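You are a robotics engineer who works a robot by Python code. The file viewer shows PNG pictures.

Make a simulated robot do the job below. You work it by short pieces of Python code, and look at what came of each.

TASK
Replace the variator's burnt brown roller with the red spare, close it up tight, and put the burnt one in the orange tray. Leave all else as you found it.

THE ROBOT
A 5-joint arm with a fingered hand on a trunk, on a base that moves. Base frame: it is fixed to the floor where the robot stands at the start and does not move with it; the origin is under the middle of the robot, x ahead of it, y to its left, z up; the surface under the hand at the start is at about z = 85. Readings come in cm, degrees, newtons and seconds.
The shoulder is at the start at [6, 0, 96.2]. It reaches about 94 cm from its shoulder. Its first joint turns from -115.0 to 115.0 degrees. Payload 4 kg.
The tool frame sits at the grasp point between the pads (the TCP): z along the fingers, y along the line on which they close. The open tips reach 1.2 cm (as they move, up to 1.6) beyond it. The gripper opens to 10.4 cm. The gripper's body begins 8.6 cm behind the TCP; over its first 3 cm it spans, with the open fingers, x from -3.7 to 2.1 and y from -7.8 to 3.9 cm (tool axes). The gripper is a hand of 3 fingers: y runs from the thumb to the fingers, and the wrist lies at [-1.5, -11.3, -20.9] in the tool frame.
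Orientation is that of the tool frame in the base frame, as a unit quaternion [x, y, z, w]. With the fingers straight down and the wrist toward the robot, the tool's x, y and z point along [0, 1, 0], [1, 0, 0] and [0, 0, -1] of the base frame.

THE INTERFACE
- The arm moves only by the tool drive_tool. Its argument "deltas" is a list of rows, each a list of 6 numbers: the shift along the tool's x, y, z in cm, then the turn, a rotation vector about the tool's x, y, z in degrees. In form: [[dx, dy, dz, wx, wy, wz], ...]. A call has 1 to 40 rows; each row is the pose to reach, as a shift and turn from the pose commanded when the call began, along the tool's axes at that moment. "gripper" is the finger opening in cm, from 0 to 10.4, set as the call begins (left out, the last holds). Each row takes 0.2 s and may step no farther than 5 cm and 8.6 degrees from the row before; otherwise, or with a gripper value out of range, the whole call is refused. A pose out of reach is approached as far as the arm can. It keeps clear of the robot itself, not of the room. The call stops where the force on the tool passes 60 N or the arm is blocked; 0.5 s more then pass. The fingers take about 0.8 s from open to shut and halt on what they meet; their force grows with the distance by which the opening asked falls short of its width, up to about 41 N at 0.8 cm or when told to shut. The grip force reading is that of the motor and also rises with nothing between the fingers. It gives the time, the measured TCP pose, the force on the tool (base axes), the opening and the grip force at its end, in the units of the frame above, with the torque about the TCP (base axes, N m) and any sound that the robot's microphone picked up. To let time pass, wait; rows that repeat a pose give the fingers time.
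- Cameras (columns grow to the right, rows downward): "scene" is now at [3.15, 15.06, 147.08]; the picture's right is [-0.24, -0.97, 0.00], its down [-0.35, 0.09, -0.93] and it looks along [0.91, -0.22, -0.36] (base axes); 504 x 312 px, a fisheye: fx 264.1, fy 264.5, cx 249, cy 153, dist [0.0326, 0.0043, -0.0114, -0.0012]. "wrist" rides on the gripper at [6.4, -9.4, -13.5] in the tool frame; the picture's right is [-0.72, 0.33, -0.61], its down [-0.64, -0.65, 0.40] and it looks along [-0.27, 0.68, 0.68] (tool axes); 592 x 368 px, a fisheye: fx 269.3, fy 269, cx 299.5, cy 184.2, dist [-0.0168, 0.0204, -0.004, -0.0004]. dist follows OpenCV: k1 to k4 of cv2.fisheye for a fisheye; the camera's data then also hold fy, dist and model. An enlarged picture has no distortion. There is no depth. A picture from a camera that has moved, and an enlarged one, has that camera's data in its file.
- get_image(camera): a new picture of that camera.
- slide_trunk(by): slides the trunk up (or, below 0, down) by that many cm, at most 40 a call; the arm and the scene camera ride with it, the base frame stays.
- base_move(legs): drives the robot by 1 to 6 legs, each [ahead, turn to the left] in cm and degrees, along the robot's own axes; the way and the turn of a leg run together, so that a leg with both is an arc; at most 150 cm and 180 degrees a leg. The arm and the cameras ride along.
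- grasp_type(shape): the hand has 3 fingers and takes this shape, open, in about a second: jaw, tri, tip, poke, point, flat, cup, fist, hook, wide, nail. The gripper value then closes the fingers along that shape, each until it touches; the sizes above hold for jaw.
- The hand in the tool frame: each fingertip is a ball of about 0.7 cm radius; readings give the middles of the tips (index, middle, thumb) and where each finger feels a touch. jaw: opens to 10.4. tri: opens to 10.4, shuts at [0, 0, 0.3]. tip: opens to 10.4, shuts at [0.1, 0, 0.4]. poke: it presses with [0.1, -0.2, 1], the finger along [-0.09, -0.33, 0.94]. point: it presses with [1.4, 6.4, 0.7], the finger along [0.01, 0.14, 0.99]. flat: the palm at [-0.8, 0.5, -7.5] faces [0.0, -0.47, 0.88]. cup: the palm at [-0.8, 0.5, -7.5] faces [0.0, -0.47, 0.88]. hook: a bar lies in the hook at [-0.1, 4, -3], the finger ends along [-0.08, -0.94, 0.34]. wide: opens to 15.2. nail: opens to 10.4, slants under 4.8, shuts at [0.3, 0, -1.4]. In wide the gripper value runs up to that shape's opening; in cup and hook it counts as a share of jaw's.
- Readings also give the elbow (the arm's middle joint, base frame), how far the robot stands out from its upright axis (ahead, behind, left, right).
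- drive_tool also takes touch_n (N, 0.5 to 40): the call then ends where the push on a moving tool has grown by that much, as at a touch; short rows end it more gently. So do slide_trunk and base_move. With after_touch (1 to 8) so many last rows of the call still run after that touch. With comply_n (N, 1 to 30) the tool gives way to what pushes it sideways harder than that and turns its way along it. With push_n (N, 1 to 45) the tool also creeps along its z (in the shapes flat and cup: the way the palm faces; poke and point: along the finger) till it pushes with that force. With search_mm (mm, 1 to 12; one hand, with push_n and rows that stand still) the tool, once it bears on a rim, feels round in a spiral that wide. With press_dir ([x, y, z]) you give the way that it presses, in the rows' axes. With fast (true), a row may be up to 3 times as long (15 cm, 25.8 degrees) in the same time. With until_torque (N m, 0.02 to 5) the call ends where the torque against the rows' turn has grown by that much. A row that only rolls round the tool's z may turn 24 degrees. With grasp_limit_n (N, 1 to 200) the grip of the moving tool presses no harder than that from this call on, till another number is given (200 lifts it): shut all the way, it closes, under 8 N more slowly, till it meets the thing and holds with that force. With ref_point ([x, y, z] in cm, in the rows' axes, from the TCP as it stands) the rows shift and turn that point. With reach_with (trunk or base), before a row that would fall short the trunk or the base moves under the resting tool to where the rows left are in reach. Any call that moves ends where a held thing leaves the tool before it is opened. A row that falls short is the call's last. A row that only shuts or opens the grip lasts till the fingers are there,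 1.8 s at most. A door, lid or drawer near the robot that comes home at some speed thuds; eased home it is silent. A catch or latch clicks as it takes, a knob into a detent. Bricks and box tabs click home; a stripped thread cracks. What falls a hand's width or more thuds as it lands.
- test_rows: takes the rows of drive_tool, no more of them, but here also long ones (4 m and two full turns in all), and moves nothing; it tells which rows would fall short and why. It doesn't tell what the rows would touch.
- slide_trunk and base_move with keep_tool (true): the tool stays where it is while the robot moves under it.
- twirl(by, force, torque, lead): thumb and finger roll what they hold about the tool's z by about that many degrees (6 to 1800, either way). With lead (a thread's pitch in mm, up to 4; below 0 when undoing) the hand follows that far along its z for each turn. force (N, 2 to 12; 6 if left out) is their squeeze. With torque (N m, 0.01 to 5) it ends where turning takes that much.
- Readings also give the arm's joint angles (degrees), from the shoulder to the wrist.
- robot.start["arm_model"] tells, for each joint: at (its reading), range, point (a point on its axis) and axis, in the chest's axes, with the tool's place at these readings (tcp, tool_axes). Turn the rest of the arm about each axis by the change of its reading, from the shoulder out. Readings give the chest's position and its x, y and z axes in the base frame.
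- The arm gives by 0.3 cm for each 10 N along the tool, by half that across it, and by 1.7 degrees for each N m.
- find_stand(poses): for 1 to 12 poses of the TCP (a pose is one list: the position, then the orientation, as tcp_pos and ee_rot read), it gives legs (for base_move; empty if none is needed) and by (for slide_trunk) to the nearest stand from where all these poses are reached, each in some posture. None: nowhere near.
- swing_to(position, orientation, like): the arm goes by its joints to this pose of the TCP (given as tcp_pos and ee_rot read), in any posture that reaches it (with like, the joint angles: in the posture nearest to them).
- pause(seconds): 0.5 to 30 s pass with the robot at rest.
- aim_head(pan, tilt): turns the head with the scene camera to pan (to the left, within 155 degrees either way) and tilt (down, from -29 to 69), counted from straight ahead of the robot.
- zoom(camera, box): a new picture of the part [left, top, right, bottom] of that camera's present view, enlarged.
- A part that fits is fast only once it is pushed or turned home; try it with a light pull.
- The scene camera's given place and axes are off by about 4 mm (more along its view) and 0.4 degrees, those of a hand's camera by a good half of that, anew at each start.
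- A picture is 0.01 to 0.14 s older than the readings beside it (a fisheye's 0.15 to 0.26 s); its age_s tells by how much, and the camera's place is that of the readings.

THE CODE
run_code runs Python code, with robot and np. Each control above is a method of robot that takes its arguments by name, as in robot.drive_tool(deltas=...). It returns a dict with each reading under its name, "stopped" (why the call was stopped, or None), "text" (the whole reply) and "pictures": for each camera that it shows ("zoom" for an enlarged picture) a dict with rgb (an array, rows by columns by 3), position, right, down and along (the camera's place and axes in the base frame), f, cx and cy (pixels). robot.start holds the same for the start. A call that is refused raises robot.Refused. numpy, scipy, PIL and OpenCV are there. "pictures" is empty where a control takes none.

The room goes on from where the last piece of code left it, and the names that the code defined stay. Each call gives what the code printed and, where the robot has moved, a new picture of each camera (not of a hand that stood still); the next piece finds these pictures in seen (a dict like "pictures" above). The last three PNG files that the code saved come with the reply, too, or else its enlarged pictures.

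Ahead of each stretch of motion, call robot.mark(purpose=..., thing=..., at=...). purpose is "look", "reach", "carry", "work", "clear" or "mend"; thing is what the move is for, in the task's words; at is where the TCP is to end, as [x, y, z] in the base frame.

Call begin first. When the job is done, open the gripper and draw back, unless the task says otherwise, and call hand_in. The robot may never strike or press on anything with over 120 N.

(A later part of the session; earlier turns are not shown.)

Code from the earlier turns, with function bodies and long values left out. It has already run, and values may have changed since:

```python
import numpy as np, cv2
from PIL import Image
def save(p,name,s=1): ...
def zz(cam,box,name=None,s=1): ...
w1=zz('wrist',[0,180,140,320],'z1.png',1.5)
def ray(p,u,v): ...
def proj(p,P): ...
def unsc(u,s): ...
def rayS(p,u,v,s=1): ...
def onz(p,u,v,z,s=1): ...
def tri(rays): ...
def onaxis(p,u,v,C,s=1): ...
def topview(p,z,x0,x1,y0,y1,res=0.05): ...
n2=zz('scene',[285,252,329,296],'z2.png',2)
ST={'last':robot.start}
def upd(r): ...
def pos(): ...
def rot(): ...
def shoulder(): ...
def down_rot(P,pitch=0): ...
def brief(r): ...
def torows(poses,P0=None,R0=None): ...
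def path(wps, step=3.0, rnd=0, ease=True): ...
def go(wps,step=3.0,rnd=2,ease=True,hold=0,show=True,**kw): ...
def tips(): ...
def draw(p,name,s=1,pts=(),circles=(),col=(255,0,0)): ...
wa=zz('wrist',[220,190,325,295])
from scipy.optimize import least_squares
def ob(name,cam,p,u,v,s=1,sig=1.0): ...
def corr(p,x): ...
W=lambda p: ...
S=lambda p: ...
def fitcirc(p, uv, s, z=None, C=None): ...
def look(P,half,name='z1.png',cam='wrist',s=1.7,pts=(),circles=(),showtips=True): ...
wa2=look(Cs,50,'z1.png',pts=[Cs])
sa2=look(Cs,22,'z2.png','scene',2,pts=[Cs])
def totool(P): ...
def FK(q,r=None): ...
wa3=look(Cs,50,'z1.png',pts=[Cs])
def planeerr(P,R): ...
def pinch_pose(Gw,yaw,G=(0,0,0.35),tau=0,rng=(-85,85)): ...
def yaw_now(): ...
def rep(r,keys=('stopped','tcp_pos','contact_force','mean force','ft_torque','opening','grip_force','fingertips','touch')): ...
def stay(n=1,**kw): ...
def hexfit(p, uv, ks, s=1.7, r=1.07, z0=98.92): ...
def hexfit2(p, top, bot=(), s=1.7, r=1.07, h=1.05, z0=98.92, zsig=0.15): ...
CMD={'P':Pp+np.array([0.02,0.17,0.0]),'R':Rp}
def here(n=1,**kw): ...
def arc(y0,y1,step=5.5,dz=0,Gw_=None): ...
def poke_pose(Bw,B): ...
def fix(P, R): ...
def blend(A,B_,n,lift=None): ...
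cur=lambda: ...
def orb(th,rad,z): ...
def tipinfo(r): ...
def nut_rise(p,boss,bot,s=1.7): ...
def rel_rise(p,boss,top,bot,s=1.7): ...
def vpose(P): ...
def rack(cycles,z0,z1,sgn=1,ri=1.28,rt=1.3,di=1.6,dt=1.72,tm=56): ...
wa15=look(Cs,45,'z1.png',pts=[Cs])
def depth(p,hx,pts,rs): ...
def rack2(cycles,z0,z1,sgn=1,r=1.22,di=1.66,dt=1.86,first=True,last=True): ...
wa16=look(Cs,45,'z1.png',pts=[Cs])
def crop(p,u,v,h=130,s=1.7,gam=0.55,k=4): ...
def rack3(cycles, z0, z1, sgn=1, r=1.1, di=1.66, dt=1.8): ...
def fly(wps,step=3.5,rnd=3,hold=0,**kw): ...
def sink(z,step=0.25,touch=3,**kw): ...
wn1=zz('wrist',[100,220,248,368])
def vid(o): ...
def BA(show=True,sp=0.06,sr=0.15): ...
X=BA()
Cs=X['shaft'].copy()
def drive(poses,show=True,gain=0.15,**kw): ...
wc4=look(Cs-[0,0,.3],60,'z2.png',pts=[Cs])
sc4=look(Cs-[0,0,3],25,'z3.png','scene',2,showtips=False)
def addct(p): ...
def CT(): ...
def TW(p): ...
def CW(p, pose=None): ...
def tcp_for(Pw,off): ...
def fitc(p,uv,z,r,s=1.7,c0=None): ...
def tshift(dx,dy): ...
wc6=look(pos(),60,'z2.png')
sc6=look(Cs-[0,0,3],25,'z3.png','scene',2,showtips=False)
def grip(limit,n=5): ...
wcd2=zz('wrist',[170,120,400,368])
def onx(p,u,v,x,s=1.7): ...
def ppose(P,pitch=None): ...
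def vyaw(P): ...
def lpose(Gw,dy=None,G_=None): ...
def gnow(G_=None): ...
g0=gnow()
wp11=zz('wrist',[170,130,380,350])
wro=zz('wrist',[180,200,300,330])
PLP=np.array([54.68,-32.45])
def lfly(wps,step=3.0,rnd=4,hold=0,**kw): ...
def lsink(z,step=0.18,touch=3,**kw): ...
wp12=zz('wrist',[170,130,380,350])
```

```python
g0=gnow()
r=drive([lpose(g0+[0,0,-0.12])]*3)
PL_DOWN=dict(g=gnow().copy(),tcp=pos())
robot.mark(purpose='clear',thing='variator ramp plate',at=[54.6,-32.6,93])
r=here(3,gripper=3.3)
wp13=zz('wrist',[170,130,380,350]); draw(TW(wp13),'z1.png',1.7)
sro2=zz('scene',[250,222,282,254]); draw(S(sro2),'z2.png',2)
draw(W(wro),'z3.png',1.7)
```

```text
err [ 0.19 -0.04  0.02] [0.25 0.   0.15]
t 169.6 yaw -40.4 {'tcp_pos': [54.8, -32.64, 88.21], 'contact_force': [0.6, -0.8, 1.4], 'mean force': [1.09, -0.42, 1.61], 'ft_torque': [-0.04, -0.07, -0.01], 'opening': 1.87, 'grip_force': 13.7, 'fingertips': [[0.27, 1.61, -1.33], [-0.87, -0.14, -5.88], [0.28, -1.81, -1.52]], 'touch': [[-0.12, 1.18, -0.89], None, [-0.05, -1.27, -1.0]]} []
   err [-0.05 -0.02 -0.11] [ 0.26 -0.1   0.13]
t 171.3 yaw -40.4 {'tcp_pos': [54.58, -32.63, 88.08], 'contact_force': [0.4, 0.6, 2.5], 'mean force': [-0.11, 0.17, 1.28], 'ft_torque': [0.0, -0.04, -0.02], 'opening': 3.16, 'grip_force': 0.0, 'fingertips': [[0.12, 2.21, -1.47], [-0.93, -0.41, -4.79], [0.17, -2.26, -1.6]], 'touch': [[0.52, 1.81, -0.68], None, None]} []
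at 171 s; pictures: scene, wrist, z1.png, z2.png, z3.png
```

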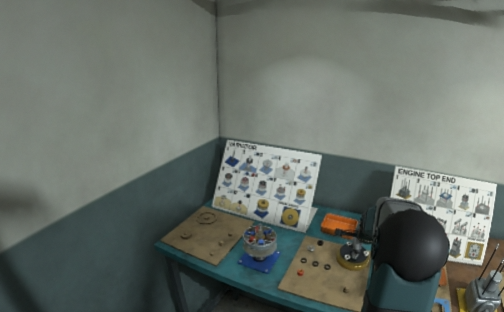

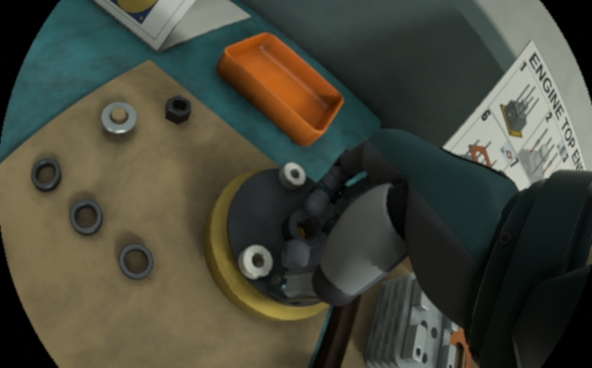

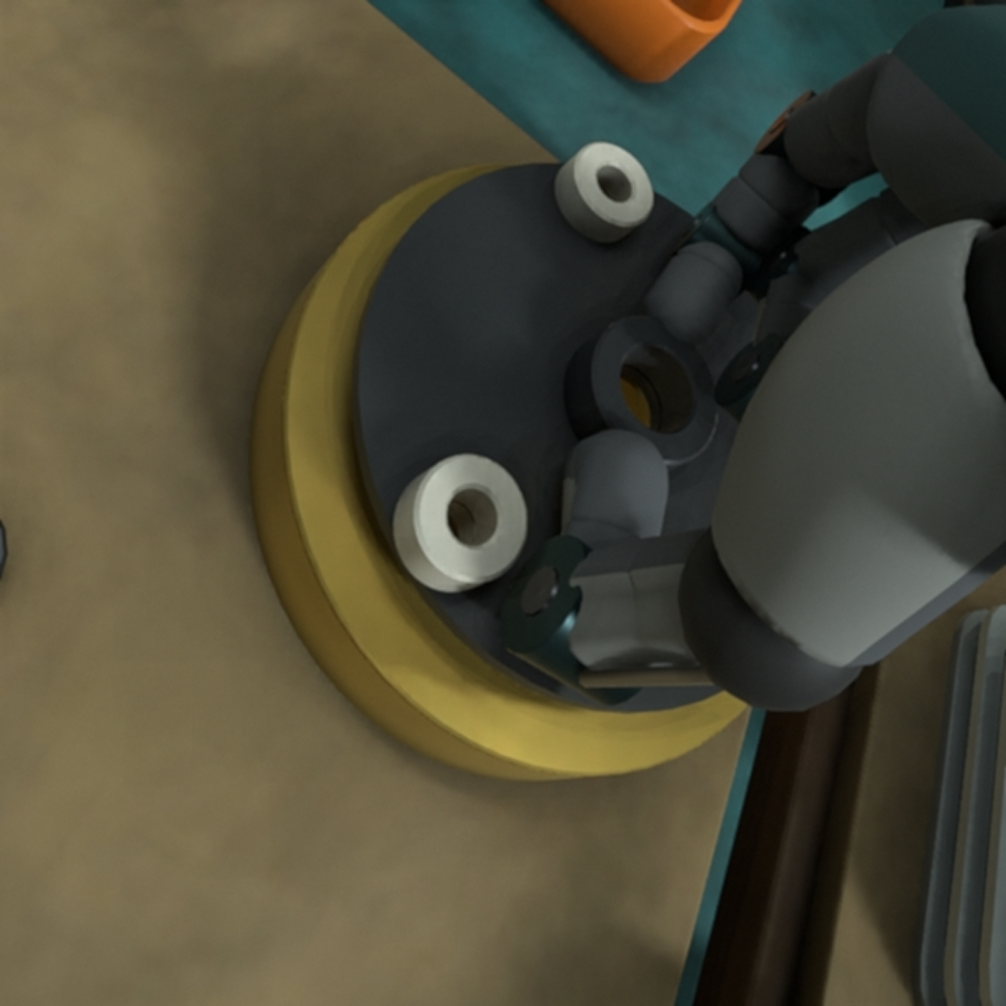

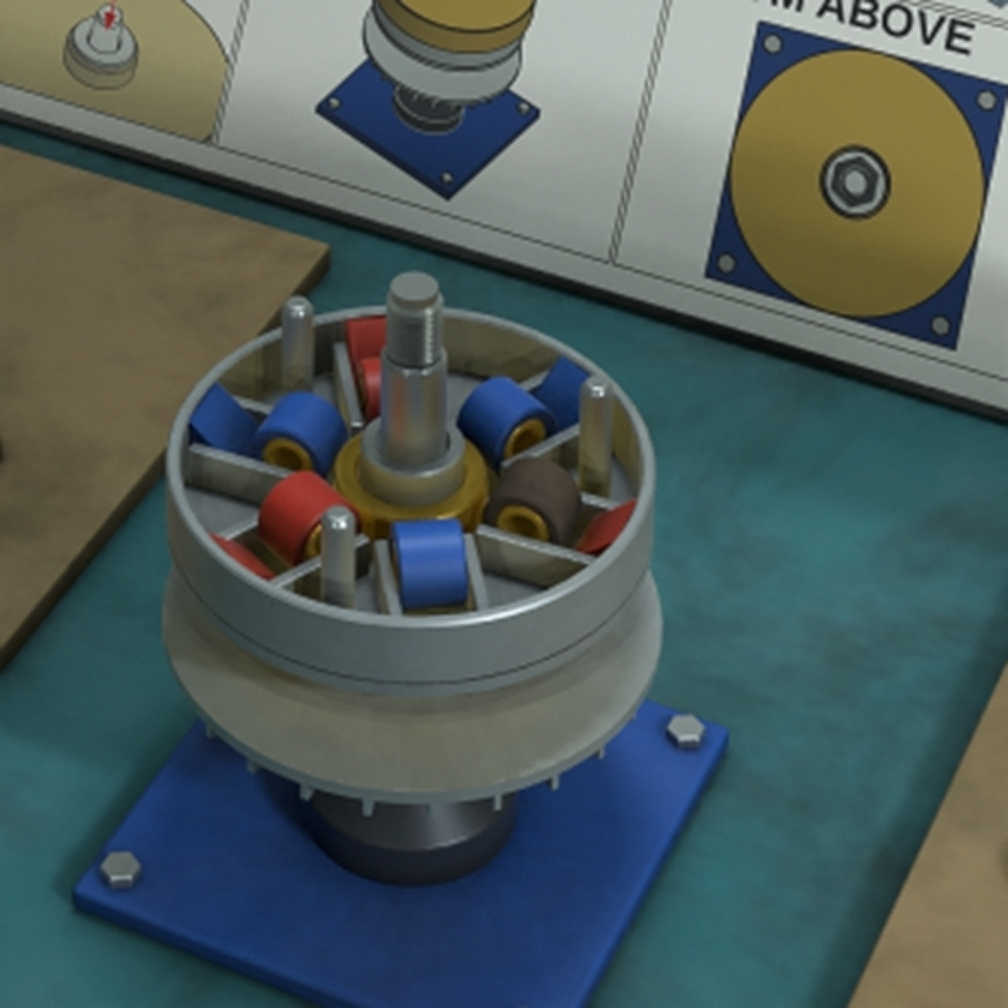

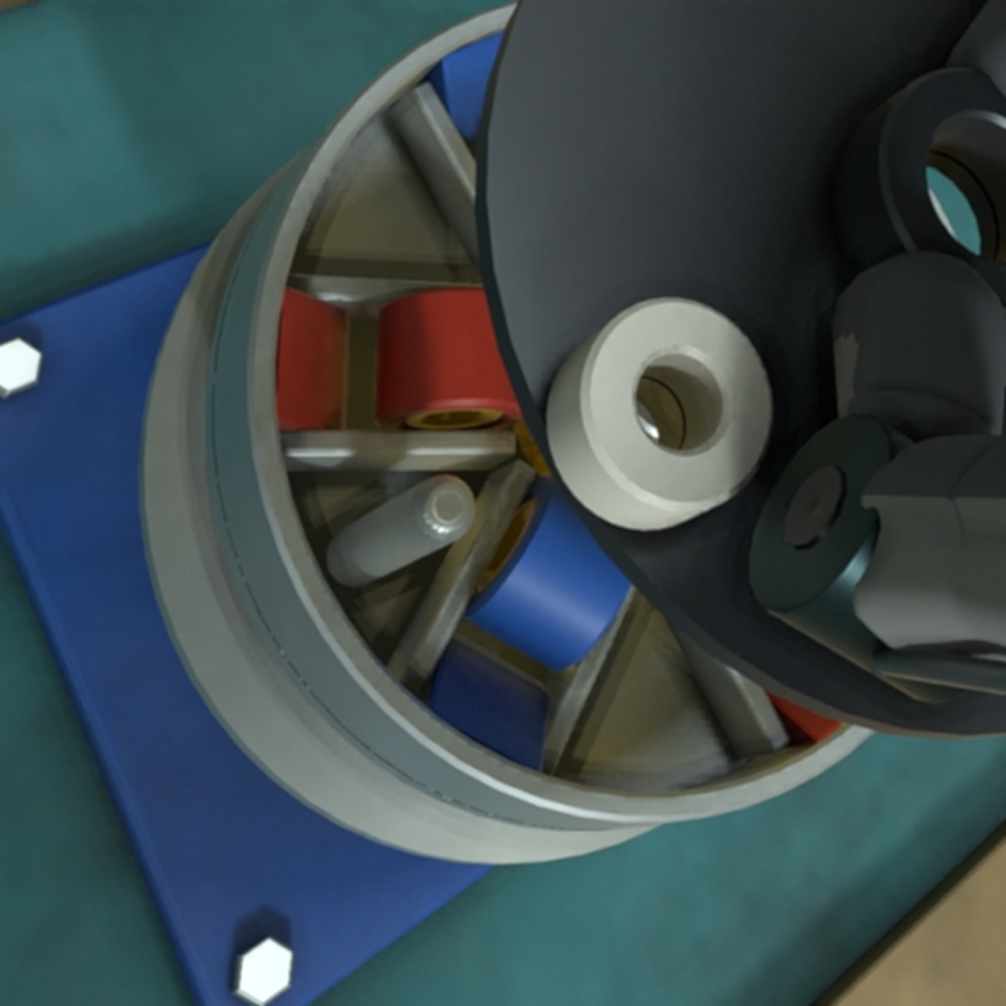

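```python
p=S(sro2)
def pol(c,a,r,t,z):
    a=np.radians(a); return np.array([c[0]+r*np.cos(a)-t*np.sin(a),c[1]+r*np.sin(a)+t*np.cos(a),z])
px=lambda p,P,s:(proj(p,P)+.5)*s-.5
def f(x):
    c=x[:2];ph=x[2]
    res=[]
    for k,uv in enumerate([(297,302),(339,513),(596,383)]): res+=list(px(p,pol(c,ph+120*k,x[3],0,x[4]),2)-uv)
    res+=list(px(W(wro),pol(c,ph+120,x[3],0,x[4]),1.7)/2-np.array((447,505))/2)
    res+=list(px(p,np.r_[c,99.17],2)-(414,287))
    for a,sg,uv in [(ph+210,-1,(521,521)),(ph+30,1,(287,458)),(ph+270,-1,(527,439))]: res+=list(px(p,pol(c,a,x[5],sg*0.72,x[6]),2)-uv)
    # rib top centre lines: points on them
    for a,sg,uvs in [(ph+210,-1,[(482,531),(585,561)]),(ph+30,1,[(190,451),(280,470)]),(ph+150,-1,[(380,545),(393,608)]),(ph+150,1,[(469,540),(480,608)]),(ph+90,1,[(275,581),(362,543)]),(ph+270,-1,[(505,462),(575,432)])]:
        for u,v in uvs:
            Q=onz(p,u,v,x[7],2)[:2]-c; aa=np.radians(a); res.append((-Q[0]*np.sin(aa)+Q[1]*np.cos(aa)-sg*x[8])*45)
    return np.array(res)
o=least_squares(f,[65.5,-3.2,23,3.97,96.4,2.6,94.3,94.2,0.95]); print(o.x,np.abs(o.fun).max(),o.fun.round(1))
SH=o.x.copy(); c=SH[:2]; ph=SH[2]
print('gold top',fitcirc(p,[(333,480),(350,510),(380,523),(450,521),(480,503),(491,478),(470,445),(355,440)],2,C=np.r_[c,94.3]))
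print('sleeve top',fitcirc(p,[(360,448),(375,472),(412,482),(450,470),(464,447)],2,C=np.r_[c,95.3]))
print('pin base',onaxis(p,596,490,pol(c,ph+240,3.97,0,0),2))
def cyl(Cc,ax,r,h,n=40):
    ax=np.array(ax,float);e1=np.cross(ax,[0,0,1.]) if abs(ax[2])<.9 else np.array([1.,0,0]);e1/=np.linalg.norm(e1);e2=np.cross(ax,e1)
    t=np.linspace(0,2*np.pi,n)[:,None]
    return [np.array(Cc)+s*h*ax+r*(np.cos(t)*e1+np.sin(t)*e2) for s in (-1,1)]
def drawl(p,name,s,lines,pts=()):
    im=cv2.resize(p['rgb'],None,fx=s,fy=s,interpolation=cv2.INTER_CUBIC).copy()
    for L in lines: cv2.polylines(im,[np.round(px(p,np.array(L),s)*16).astype(np.int32)],False,(0,255,0),1,cv2.LINE_AA,4)
    for P in pts:
        u,v=px(p,P,s); cv2.drawMarker(im,(int(round(u)),int(round(v))),(255,0,0),cv2.MARKER_CROSS,12,1)
    Image.fromarray(im).save(name)
def model(c=c,ph=ph,ks=range(6)):
    L=[]
    for k in ks:
        a=ph+30+60*k; aa=np.radians(a)
        L+=cyl(pol(c,a,SH[5],0,SH[6]),[-np.sin(aa),np.cos(aa),0],0.9,0.72)
        for sg in (-1,1): L.append([pol(c,a,1.7,sg*SH[8],SH[7]),pol(c,a,4.8,sg*SH[8],SH[7])])
    return L
drawl(p,'z1.png',2,model()); drawl(W(wro),'z2.png',1.7,model())
print('brown',pol(c,ph+210,SH[5],0,SH[6]),'pin',pol(c,ph+240,SH[3],0,SH[4]))
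```

```text
[65.63 -3.2  22.87  3.92 96.34  2.64 94.46 94.18  0.89] 6.22974559866816 [ 2.2  1.1  2.1 -2.9 -1.1 -0.9 -6.2  0.4 -0.5 -3.4 -5.1  1.9 -4.  -1.3
  0.1 -0.7 -0.8 -1.5  5.5 -3.5 -1.8 -2.2  1.7 -3.6 -4.3  2.8  5.8 -0.8]
gold top (array([94.28,  1.66]), np.float64(0.052))
sleeve top (array([95.02,  1.1 ]), np.float64(0.028))
pin base [65.12 -7.21 93.55]
brown [64.04 -5.3  94.46] pin [65.15 -7.1  96.34]
at 171 s; pictures: z1.png, z2.png
```

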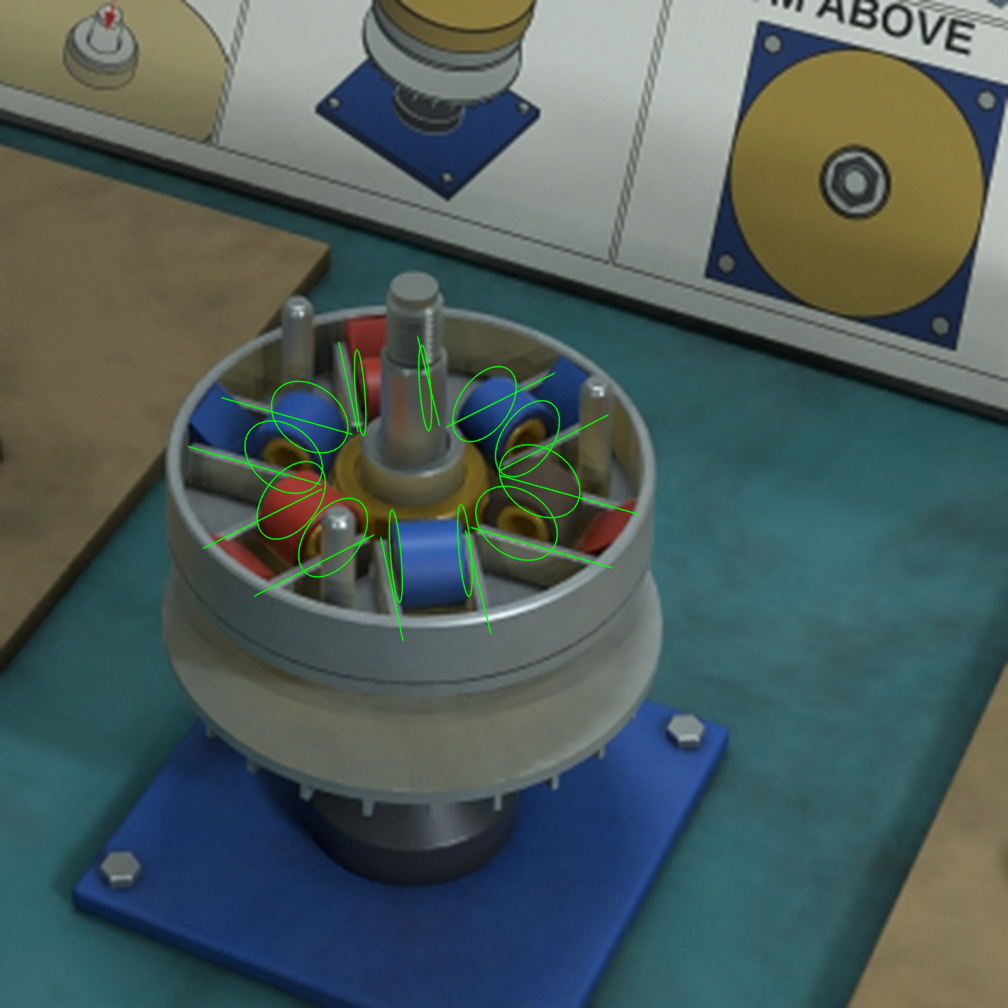

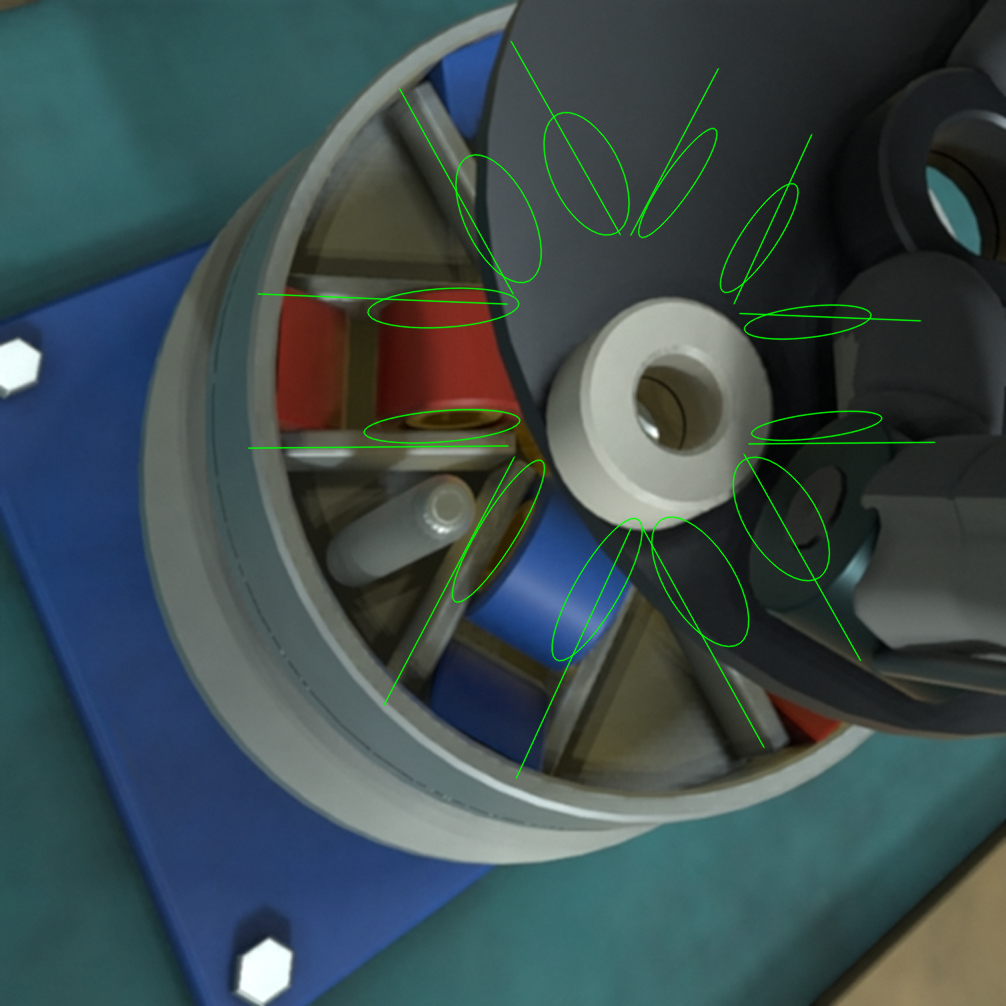

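```python
p=TW(wa3)
print('tip shape closed on nut: idx DIP',onx(p,608,158,0.85),'thumb IP',onx(p,425,675,1.0))
p=TW(wa15); print('open 2.0: idx DIP',onx(p,725,68,0.8),'thumb IP',onx(p,475,742,0.95))
p=TW(wa); print('open 4.5 thumb IP',onx(p,542,780,0.95))
P,e=tri([rayS(W(wa2),377,797,1.7),rayS(S(sa2),492,546,2)]); print(P-np.array([65.65,-3.23,99.05]),e)
# red spare
p=W(wn1); 
wred=w1
print('red top',fitcirc(S(n2),[(383,390),(345,403),(337,425),(352,450),(385,459),(418,447),(429,425),(415,400)],2,z=X['red'][2]))
print('red bot',fitcirc(S(n2),[(337,478),(355,503),(385,511),(412,502),(425,480)],2,C=X['red']))
print(X['red'])
```

```text
tip shape closed on nut: idx DIP [ 0.85  2.64 -0.39] thumb IP [ 1.   -2.35 -1.45]
open 2.0: idx DIP [ 0.8   3.19 -0.47] thumb IP [ 0.95 -2.59 -1.47]
open 4.5 thumb IP [ 0.95 -3.67 -1.53]
[-3.34  1.22  1.56] [0.03, 0.03]
red top (array([ 54.4 , -13.15,   0.89]), np.float64(0.077))
red bot (array([85.72,  0.89]), np.float64(0.042))
[ 54.41 -13.17  87.05]
at 171 s; pictures: none, as the robot has not moved
```

```python
RZ=94.32; RR=2.65; RH=0.68; RIBZ=94.2
def d_cyl(P,Cc,ax,r,h):
    d=P-Cc; a=d@ax; rad=np.linalg.norm(d-np.outer(a,ax),axis=1)
    return np.hypot(np.maximum(np.abs(a)-h,0),np.maximum(rad-r,0))
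def d_box(P,Cc,a,hs):
    aa=np.radians(a); d=P-Cc; q=np.stack([d[:,0]*np.cos(aa)+d[:,1]*np.sin(aa),-d[:,0]*np.sin(aa)+d[:,1]*np.cos(aa),d[:,2]],-1)
    return np.linalg.norm(np.maximum(np.abs(q)-hs,0),axis=1)
def tang(a): a=np.radians(a); return np.array([-np.sin(a),np.cos(a),0])
def hand_pts(yi,yt):
    seg=lambda A,B_,r:[(np.array(A)+(np.array(B_)-np.array(A))*t,r) for t in np.linspace(0,1,6)]
    H={'idx':seg([0,yi,0.43],[0,yi+1.33,-0.47],0.68)+seg([0,yi+1.33,-0.47],[0,yi+2.1,-2.3],0.75),
       'thumb':seg([0,-yt,0.3],[0,-yt-0.78,-1.45],0.75)+[(np.array([s,-yt-0.78,-1.45]),0.85) for s in (-.3,.3)]+seg([0,-yt-0.78,-1.45],[-0.3,-yt-1.6,-4.5],0.85),
       'mid':seg([-0.92,-0.35,-4.7],[-0.92,0.65,-2.9],0.7)+seg([-0.92,0.65,-2.9],[-0.92,2.6,-3.5],0.75)}
    return H
def clear(P,R,yi,yt,c=c,ph=ph):
    a0=ph+210; out={}
    Z=np.array([0,0,1.])
    obs={'pin':lambda Q:d_cyl(Q,pol(c,a0+30,3.95,0,95),Z,0.32,1.3),
         'nbF':lambda Q:d_cyl(Q,pol(c,a0+60,RR,0,RZ),tang(a0+60),0.9,RH),'nbN':lambda Q:d_cyl(Q,pol(c,a0-60,RR,0,RZ),tang(a0-60),0.9,RH),
         'shaft':lambda Q:d_cyl(Q,np.r_[c,96.6],Z,0.7,2.6),'sleeve':lambda Q:d_cyl(Q,np.r_[c,94],Z,1.1,1.02),
         'ribF':lambda Q:d_box(Q,pol(c,a0,3.3,0.9,93.2),a0,np.array([1.6,0.12,1.0])),'ribN':lambda Q:d_box(Q,pol(c,a0,3.3,-0.9,93.2),a0,np.array([1.6,0.12,1.0])),
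         'wall':lambda Q:np.hypot(np.maximum(np.abs(np.linalg.norm(Q[:,:2]-c,axis=1)-5.04)-0.14,0),np.maximum(Q[:,2]-94.9,0)),
         'brown':lambda Q:d_cyl(Q,pol(c,a0,RR,0,RZ),tang(a0),0.9,RH)}
    for n,L in hand_pts(yi,yt).items():
        Q=P+R.apply(np.array([l[0] for l in L])); rr=np.array([l[1] for l in L])
        for k,fn in obs.items():
            d=(fn(Q)-rr).min()
            if d<0.25: out[n+'-'+k]=round(float(d),2)
    return out
GT=np.array([0.02,-0.08,0.37])
a0=ph+210; axis_yaw=a0+90-360; print(axis_yaw)
for dl in (0,8,15,22):
    for dr in (-0.1,0.05):
        Gw_=pol(c,a0,RR+dr,0,94.95)
        P,R,s=pinch_pose(Gw_,axis_yaw+dl,GT)
        print(dl,dr,'lean %.0f'%s,'open',clear(P,R,1.52,1.72),'\n      shut',clear(P,R,1.15,1.35))
```

```text
-37.13175745454464
0 -0.1 lean 24 open {'idx-pin': -0.25, 'idx-nbF': -0.08, 'idx-ribF': 0.22, 'idx-brown': 0.24, 'thumb-nbN': -0.0, 'thumb-brown': 0.21} 
      shut {'idx-pin': -0.34, 'idx-nbF': 0.07, 'idx-ribF': 0.04, 'idx-brown': -0.13, 'thumb-nbN': 0.18, 'thumb-ribN': 0.09, 'thumb-brown': -0.16}
0 0.05 lean 24 open {'idx-pin': -0.4, 'idx-nbF': 0.06, 'idx-ribF': 0.22, 'idx-brown': 0.24, 'thumb-nbN': 0.13, 'thumb-brown': 0.21} 
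      shut {'idx-pin': -0.49, 'idx-nbF': 0.2, 'idx-ribF': 0.04, 'idx-brown': -0.13, 'thumb-ribN': 0.09, 'thumb-brown': -0.16}
8 -0.1 lean 17 open {'idx-pin': 0.07, 'idx-nbF': -0.37, 'idx-ribF': 0.21, 'idx-brown': 0.22, 'thumb-nbN': 0.2, 'thumb-brown': 0.19} 
      shut {'idx-pin': -0.0, 'idx-nbF': -0.21, 'idx-ribF': 0.03, 'idx-brown': -0.14, 'thumb-ribN': 0.09, 'thumb-brown': -0.18}
8 0.05 lean 17 open {'idx-pin': -0.07, 'idx-nbF': -0.24, 'idx-ribF': 0.21, 'idx-brown': 0.22, 'thumb-brown': 0.19} 
      shut {'idx-pin': -0.15, 'idx-nbF': -0.09, 'idx-ribF': 0.03, 'idx-brown': -0.14, 'thumb-ribN': 0.09, 'thumb-brown': -0.18}
15 -0.1 lean 11 open {'idx-nbF': -0.59, 'idx-ribF': 0.19, 'idx-brown': 0.19, 'thumb-ribN': 0.24, 'thumb-brown': 0.15} 
      shut {'idx-nbF': -0.41, 'idx-ribF': 0.03, 'idx-brown': -0.17, 'thumb-ribN': 0.09, 'thumb-brown': -0.21}
15 0.05 lean 11 open {'idx-pin': 0.17, 'idx-nbF': -0.47, 'idx-ribF': 0.19, 'idx-brown': 0.19, 'thumb-ribN': 0.24, 'thumb-brown': 0.15} 
      shut {'idx-pin': 0.13, 'idx-nbF': -0.31, 'idx-ribF': 0.03, 'idx-brown': -0.17, 'thumb-ribN': 0.09, 'thumb-brown': -0.21}
22 -0.1 lean 6 open {'idx-nbF': -0.65, 'idx-ribF': 0.15, 'idx-brown': 0.13, 'thumb-ribN': 0.2, 'thumb-brown': 0.08} 
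      shut {'idx-nbF': -0.5, 'idx-ribF': 0.02, 'idx-brown': -0.21, 'thumb-ribN': 0.08, 'thumb-brown': -0.26}
22 0.05 lean 6 open {'idx-nbF': -0.65, 'idx-ribF': 0.15, 'idx-brown': 0.13, 'thumb-ribN': 0.2, 'thumb-brown': 0.08} 
      shut {'idx-nbF': -0.45, 'idx-ribF': 0.02, 'idx-brown': -0.21, 'thumb-ribN': 0.08, 'thumb-brown': -0.26}
at 171 s; pictures: none, as the robot has not moved
```

```python
Pt=np.array([65.59,-3.18,98.85]); Rt=down_rot(Pt)
for nm,w_,s_ in [('DIP',(503,143),(402,298)),('thumbIP',(420,612),(484,413))]:
    P,e=tri([rayS(W(wc6),*w_,1.7),rayS(S(sc6),*s_,2)]); print(nm,Rt.inv().apply(P-Pt),e)
Pt=np.array([65.47,-3.24,99.2]); Rt=down_rot(Pt)
for nm,w_,s_ in [('DIP',(542,117),(400,285)),('thumbIP',(443,618),(484,400))]:
    P,e=tri([rayS(W(wc4),*w_,1.7),rayS(S(sc4),*s_,2)]); print(nm,Rt.inv().apply(P-Pt),e)
def drawhand(p,name,yi,yt,s=1.7):
    im=cv2.resize(p['rgb'],None,fx=s,fy=s,interpolation=cv2.INTER_CUBIC).copy()
    for n,L in hand_pts(yi,yt).items():
        for Q,rr in L[::5]+L[6::5]:
            u,v=px(p,Q,s); d=(Q-p['position'])@p['along']
            cv2.circle(im,(int(u),int(v)),int(rr*p['f']*s/d),(0,255,0),1,cv2.LINE_AA)
    Image.fromarray(im).save(name)
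drawhand(TW(wa16),'z1.png',1.68,1.8)
```

```text
DIP [ 1.77  1.98 -0.92] [0.04, 0.04]
thumbIP [ 0.81 -2.27 -1.06] [0.01, 0.01]
DIP [ 1.78  2.4  -0.73] [0.03, 0.03]
thumbIP [ 0.91 -2.38 -1.22] [0.04, 0.04]
at 171 s; pictures: z1.png
```

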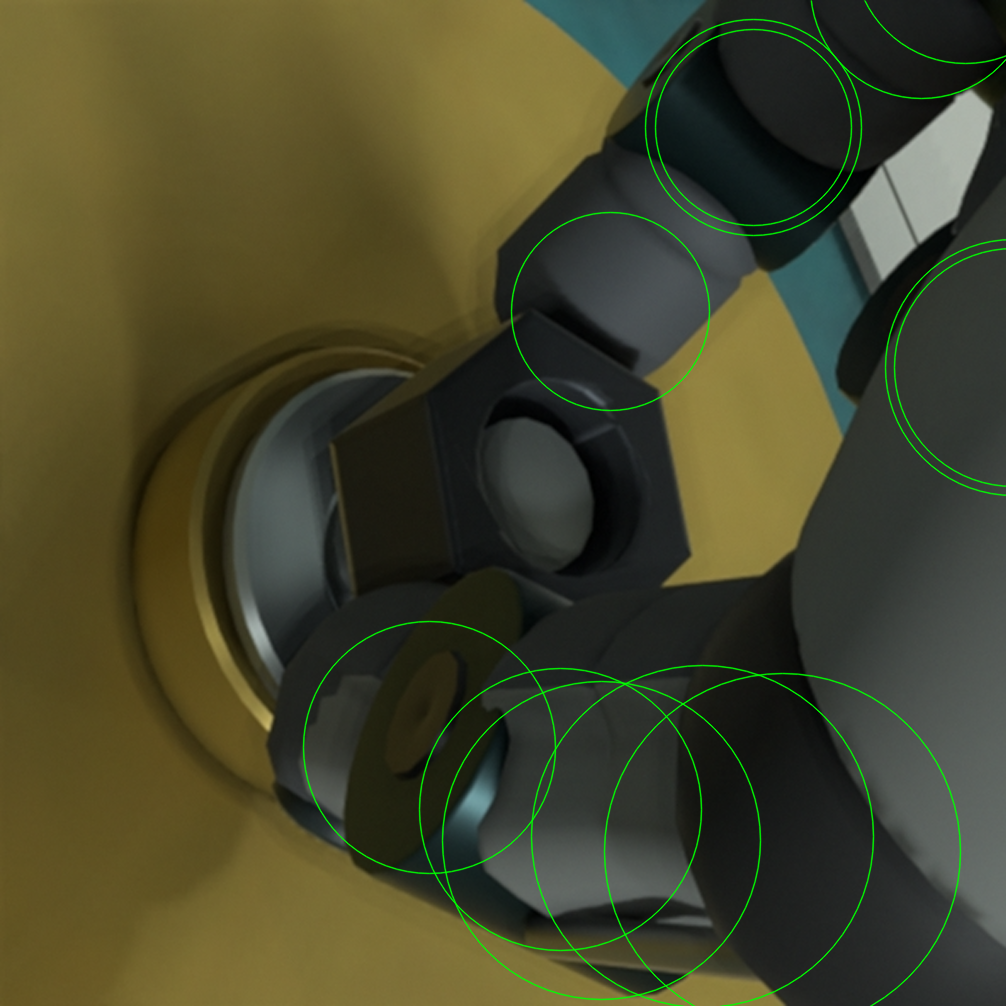

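```python
def hand_pts(yi,yt):
    seg=lambda A,B_,r:[(np.array(A)+(np.array(B_)-np.array(A))*t,r) for t in np.linspace(0,1,6)]
    return {'idx':seg([0,yi,0.43],[0,yi+1.05,-0.65],0.68)+seg([0,yi+1.05,-0.65],[0,yi+1.9,-2.5],0.75),
       'thumb':seg([0,-yt,0.3],[0,-yt-0.78,-1.35],0.75)+[(np.array([s,-yt-0.78,-1.35]),0.85) for s in (-.2,.2)]+seg([0,-yt-0.78,-1.35],[-0.3,-yt-1.6,-4.5],0.85),
       'mid':seg([-0.92,-0.35,-4.7],[-0.92,0.65,-2.9],0.7)+seg([-0.92,0.65,-2.9],[-0.92,2.6,-3.5],0.75)}
import itertools
for rotn in (0,15,30,45):
    best=[]
    ph_=ph+rotn; a0=ph_+210
    for dl,dr,z,tau in itertools.product((-8,-4,0,4,8,12,16),(-0.3,-0.2,-0.1,0,0.1,0.2),(94.95,),(0,-4)):
        Gw_=pol(c,a0,RR+dr,0,z)
        P,R,s=pinch_pose(Gw_,a0-270+dl,GT,tau=tau)
        o1=clear(P,R,1.42,1.62,c,ph_); o2=clear(P,R,1.15,1.35,c,ph_)
        m=min([v for o_ in (o1,o2) for k,v in o_.items() if 'brown' not in k and 'rib' not in k]+[.25])
        best.append((m,dl,dr,tau,round(s),o1))
    best.sort(key=lambda b:-b[0])
    print('rot',rotn)
    for b_ in best[:3]: print('  ',b_)
```

```text
rot 0
   (-0.13, 16, 0.2, -4, 11, {'idx-pin': 0.01, 'idx-nbF': -0.13, 'idx-ribF': 0.22, 'idx-brown': 0.08, 'thumb-ribN': 0.09, 'thumb-brown': 0.04})
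   (-0.17, 12, 0.1, 0, 13, {'idx-pin': -0.03, 'idx-nbF': -0.17, 'idx-ribF': 0.14, 'idx-brown': 0.11, 'thumb-ribN': 0.19, 'thumb-brown': 0.07})
   (-0.18, 12, 0.1, -4, 15, {'idx-pin': -0.05, 'idx-nbF': -0.11, 'idx-ribF': 0.23, 'idx-brown': 0.11, 'thumb-ribN': 0.1, 'thumb-brown': 0.07})
rot 15
   (-0.08, 12, 0.2, -4, 2, {'idx-pin': -0.06, 'idx-nbF': -0.08, 'idx-ribF': 0.23, 'idx-brown': 0.11, 'thumb-ribN': 0.11, 'thumb-brown': 0.07})
   (-0.13, 8, 0, -4, 6, {'idx-pin': -0.02, 'idx-nbF': -0.13, 'idx-ribF': 0.24, 'idx-brown': 0.13, 'thumb-ribN': 0.12, 'thumb-brown': 0.09})
   (-0.14, 8, 0.1, 0, 5, {'idx-pin': -0.11, 'idx-nbF': -0.1, 'idx-ribF': 0.15, 'idx-brown': 0.13, 'thumb-ribN': 0.21, 'thumb-brown': 0.09})
rot 30
   (-0.09, 4, 0, -4, -3, {'idx-pin': -0.09, 'idx-nbF': -0.06, 'idx-ribF': 0.25, 'idx-brown': 0.14, 'thumb-nbN': 0.11, 'thumb-ribN': 0.13, 'thumb-brown': 0.11})
   (-0.1, 8, 0.1, -4, -6, {'idx-pin': -0.05, 'idx-nbF': -0.1, 'idx-ribF': 0.25, 'idx-brown': 0.13, 'thumb-ribN': 0.12, 'thumb-brown': 0.09})
   (-0.12, 4, 0, 0, -3, {'idx-pin': -0.1, 'idx-nbF': -0.12, 'idx-ribF': 0.16, 'idx-brown': 0.14, 'thumb-nbN': 0.14, 'thumb-ribN': 0.22, 'thumb-brown': 0.11})
rot 45
   (-0.11, 8, 0.2, -4, -18, {'idx-pin': -0.11, 'idx-nbF': -0.08, 'idx-brown': 0.13, 'thumb-nbN': 0.21, 'thumb-ribN': 0.13, 'thumb-brown': 0.1})
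   (-0.13, 4, 0, -4, -15, {'idx-pin': -0.05, 'idx-nbF': -0.13, 'idx-brown': 0.14, 'thumb-nbN': -0.03, 'thumb-ribN': 0.13, 'thumb-brown': 0.11})
   (-0.14, 0, -0.1, 0, -10, {'idx-pin': -0.08, 'idx-nbF': -0.14, 'idx-ribF': 0.16, 'idx-brown': 0.14, 'thumb-nbN': -0.1, 'thumb-ribN': 0.22, 'thumb-brown': 0.11})
at 171 s; pictures: none, as the robot has not moved
```

```python
DL=12; TAU=-3; a0=ph+210; PYAW=a0-270+DL
BR=pol(c,a0,RR+0.08,0,94.92); print(BR,PYAW)
def rpose(Gw,yaw=None,tau=None): return pinch_pose(np.array(Gw,float),PYAW if yaw is None else yaw,GT,tau=TAU if tau is None else tau)[:2]
def relyaw(P,R):
    y=R.apply([0,1,0]); return np.degrees(np.arctan2(y[1],y[0]))-vyaw(P)
def gfly(wps,dy1,tau1=0,tau0=0,step=3.2,rnd=4,G_=None,t0=0.1,t1=0.9,hold=0,test=False,**kw):
    # carry the grip point along a rounded path while the pinch swings from its present relative yaw to dy1
    G_=GT if G_ is None else G_
    g=gnow(G_); y=CMD['R'].apply([0,1,0]); dy0=np.degrees(np.arctan2(y[1],y[0]))-vyaw(g); tau0=-np.degrees(np.arcsin(y[2]))
    st=step
    while True:
        ps=path([g]+list(wps),st,rnd,True); n=len(ps); out=[]
        for i,Pw in enumerate(ps,1):
            t=np.clip((i/n-t0)/(t1-t0),0,1); t=3*t*t-2*t**3
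            out.append(pinch_pose(Pw,vyaw(Pw)+dy0+(dy1-dy0)*t,G_,tau=tau0+(tau1-tau0)*t)[:2])
        seq=[cur()]+out
        mx=max(np.degrees((a_[1].inv()*b_[1]).magnitude()) for a_,b_ in zip(seq[:-1],seq[1:]))
        if mx<8.2 or n>=39-hold: break
        st*=0.9
    out+=[out[-1]]*hold
    if test: print(len(out),mx,robot.test_rows(deltas=torows(out,CMD['P'],CMD['R']))['text']); return out
    return drive(out,**kw)
robot.mark(purpose='reach',thing='burnt brown roller',at=[float(BR[0]),float(BR[1]),95.3])
g=gnow(GT)
r=gfly([g+[0,0,8],[62,-14,101.2],[BR[0],BR[1],101.0]],PYAW-vyaw(BR),TAU,t0=0.3,rnd=5)
r=upd(robot.grasp_type(shape='tip'))
r=drive([rpose([BR[0],BR[1],z]) for z in (101,101,100.9,100.6,100.0,99.2,98.4,97.8,97.5,97.5,97.5)],gripper=1.6)
wq1=look(BR,50,'z1.png',showtips=True); drawl(W(wq1),'z1.png',1.7,model(),pts=tips())
sq1=look(BR+[0,0,1],18,'z2.png','scene',2)
```

```text
[63.99 -5.38 94.92] -25.131757454544612
   err [ 0.01 -0.   -0.02] [ 0.08 -0.12  0.02]
t 175.2 yaw -25.1 {'tcp_pos': [64.0, -5.51, 101.34], 'contact_force': [0.1, -0.6, 0.3], 'ft_torque': [0.01, 0.0, 0.0], 'opening': 3.32, 'grip_force': 0.1, 'fingertips': [[0.28, 2.42, -1.43], [-0.98, -0.39, -4.75], [0.09, -2.52, -1.42]]} []
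   err [-0.03  0.04 -0.03] [ 0.08 -0.11  0.02]
t 180.1 yaw -25.1 {'tcp_pos': [63.96, -5.47, 97.83], 'contact_force': [-1.0, 0.5, 0.5], 'mean force': [0.11, -0.07, -0.05], 'ft_torque': [0.0, -0.01, 0.0], 'opening': 1.69, 'grip_force': 0.1, 'fingertips': [[0.07, 1.5, 0.48], [-0.98, -0.39, -4.75], [-0.01, -1.61, 0.37]]} []
at 180 s; pictures: scene, wrist, z1.png, z2.png
```

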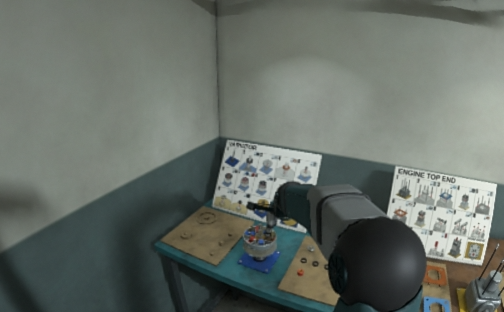

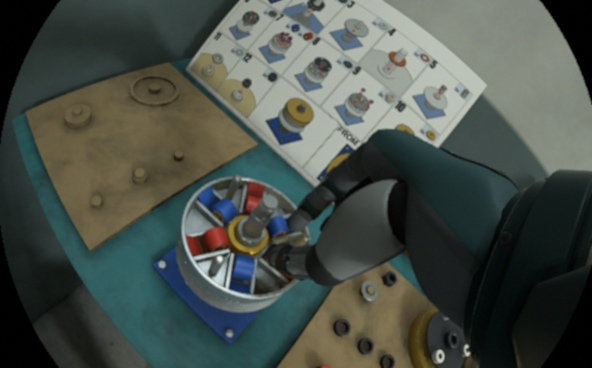

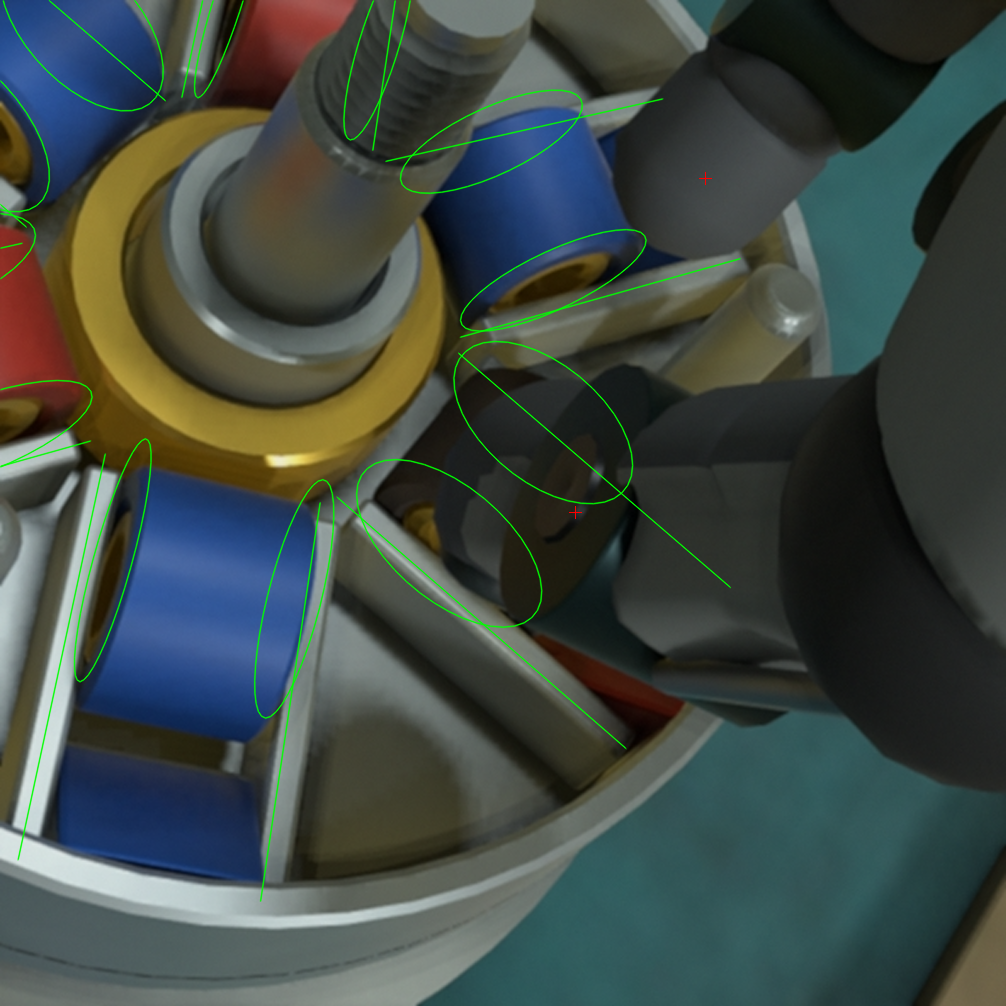

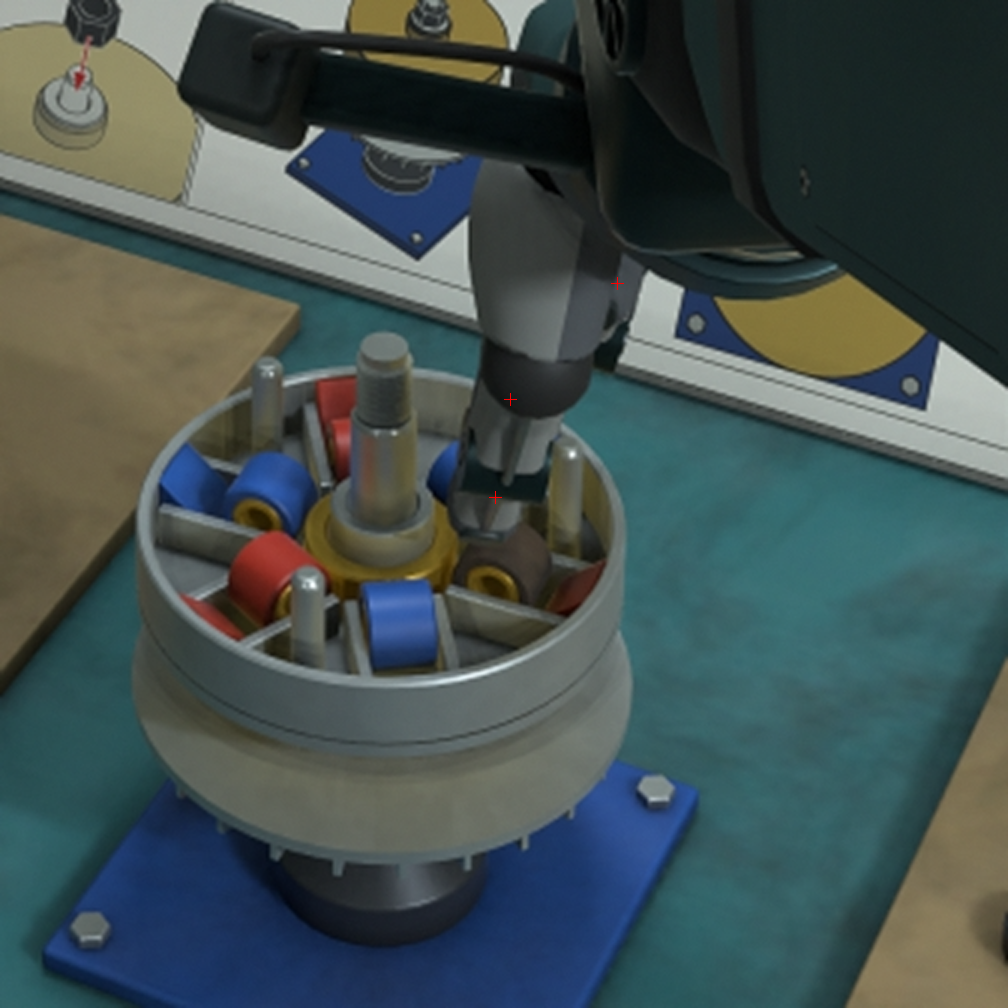

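```python
wq2=zz('wrist',[175,172,315,312]); draw(W(wq2),'z1.png',1.7)
draw(W(wq1),'z2.png',1.7)
wq3=zz('wrist',[395,290,480,368]); draw(W(wq3),'z3.png',1.7)
```

```text
at 180 s; pictures: z1.png, z2.png, z3.png
```

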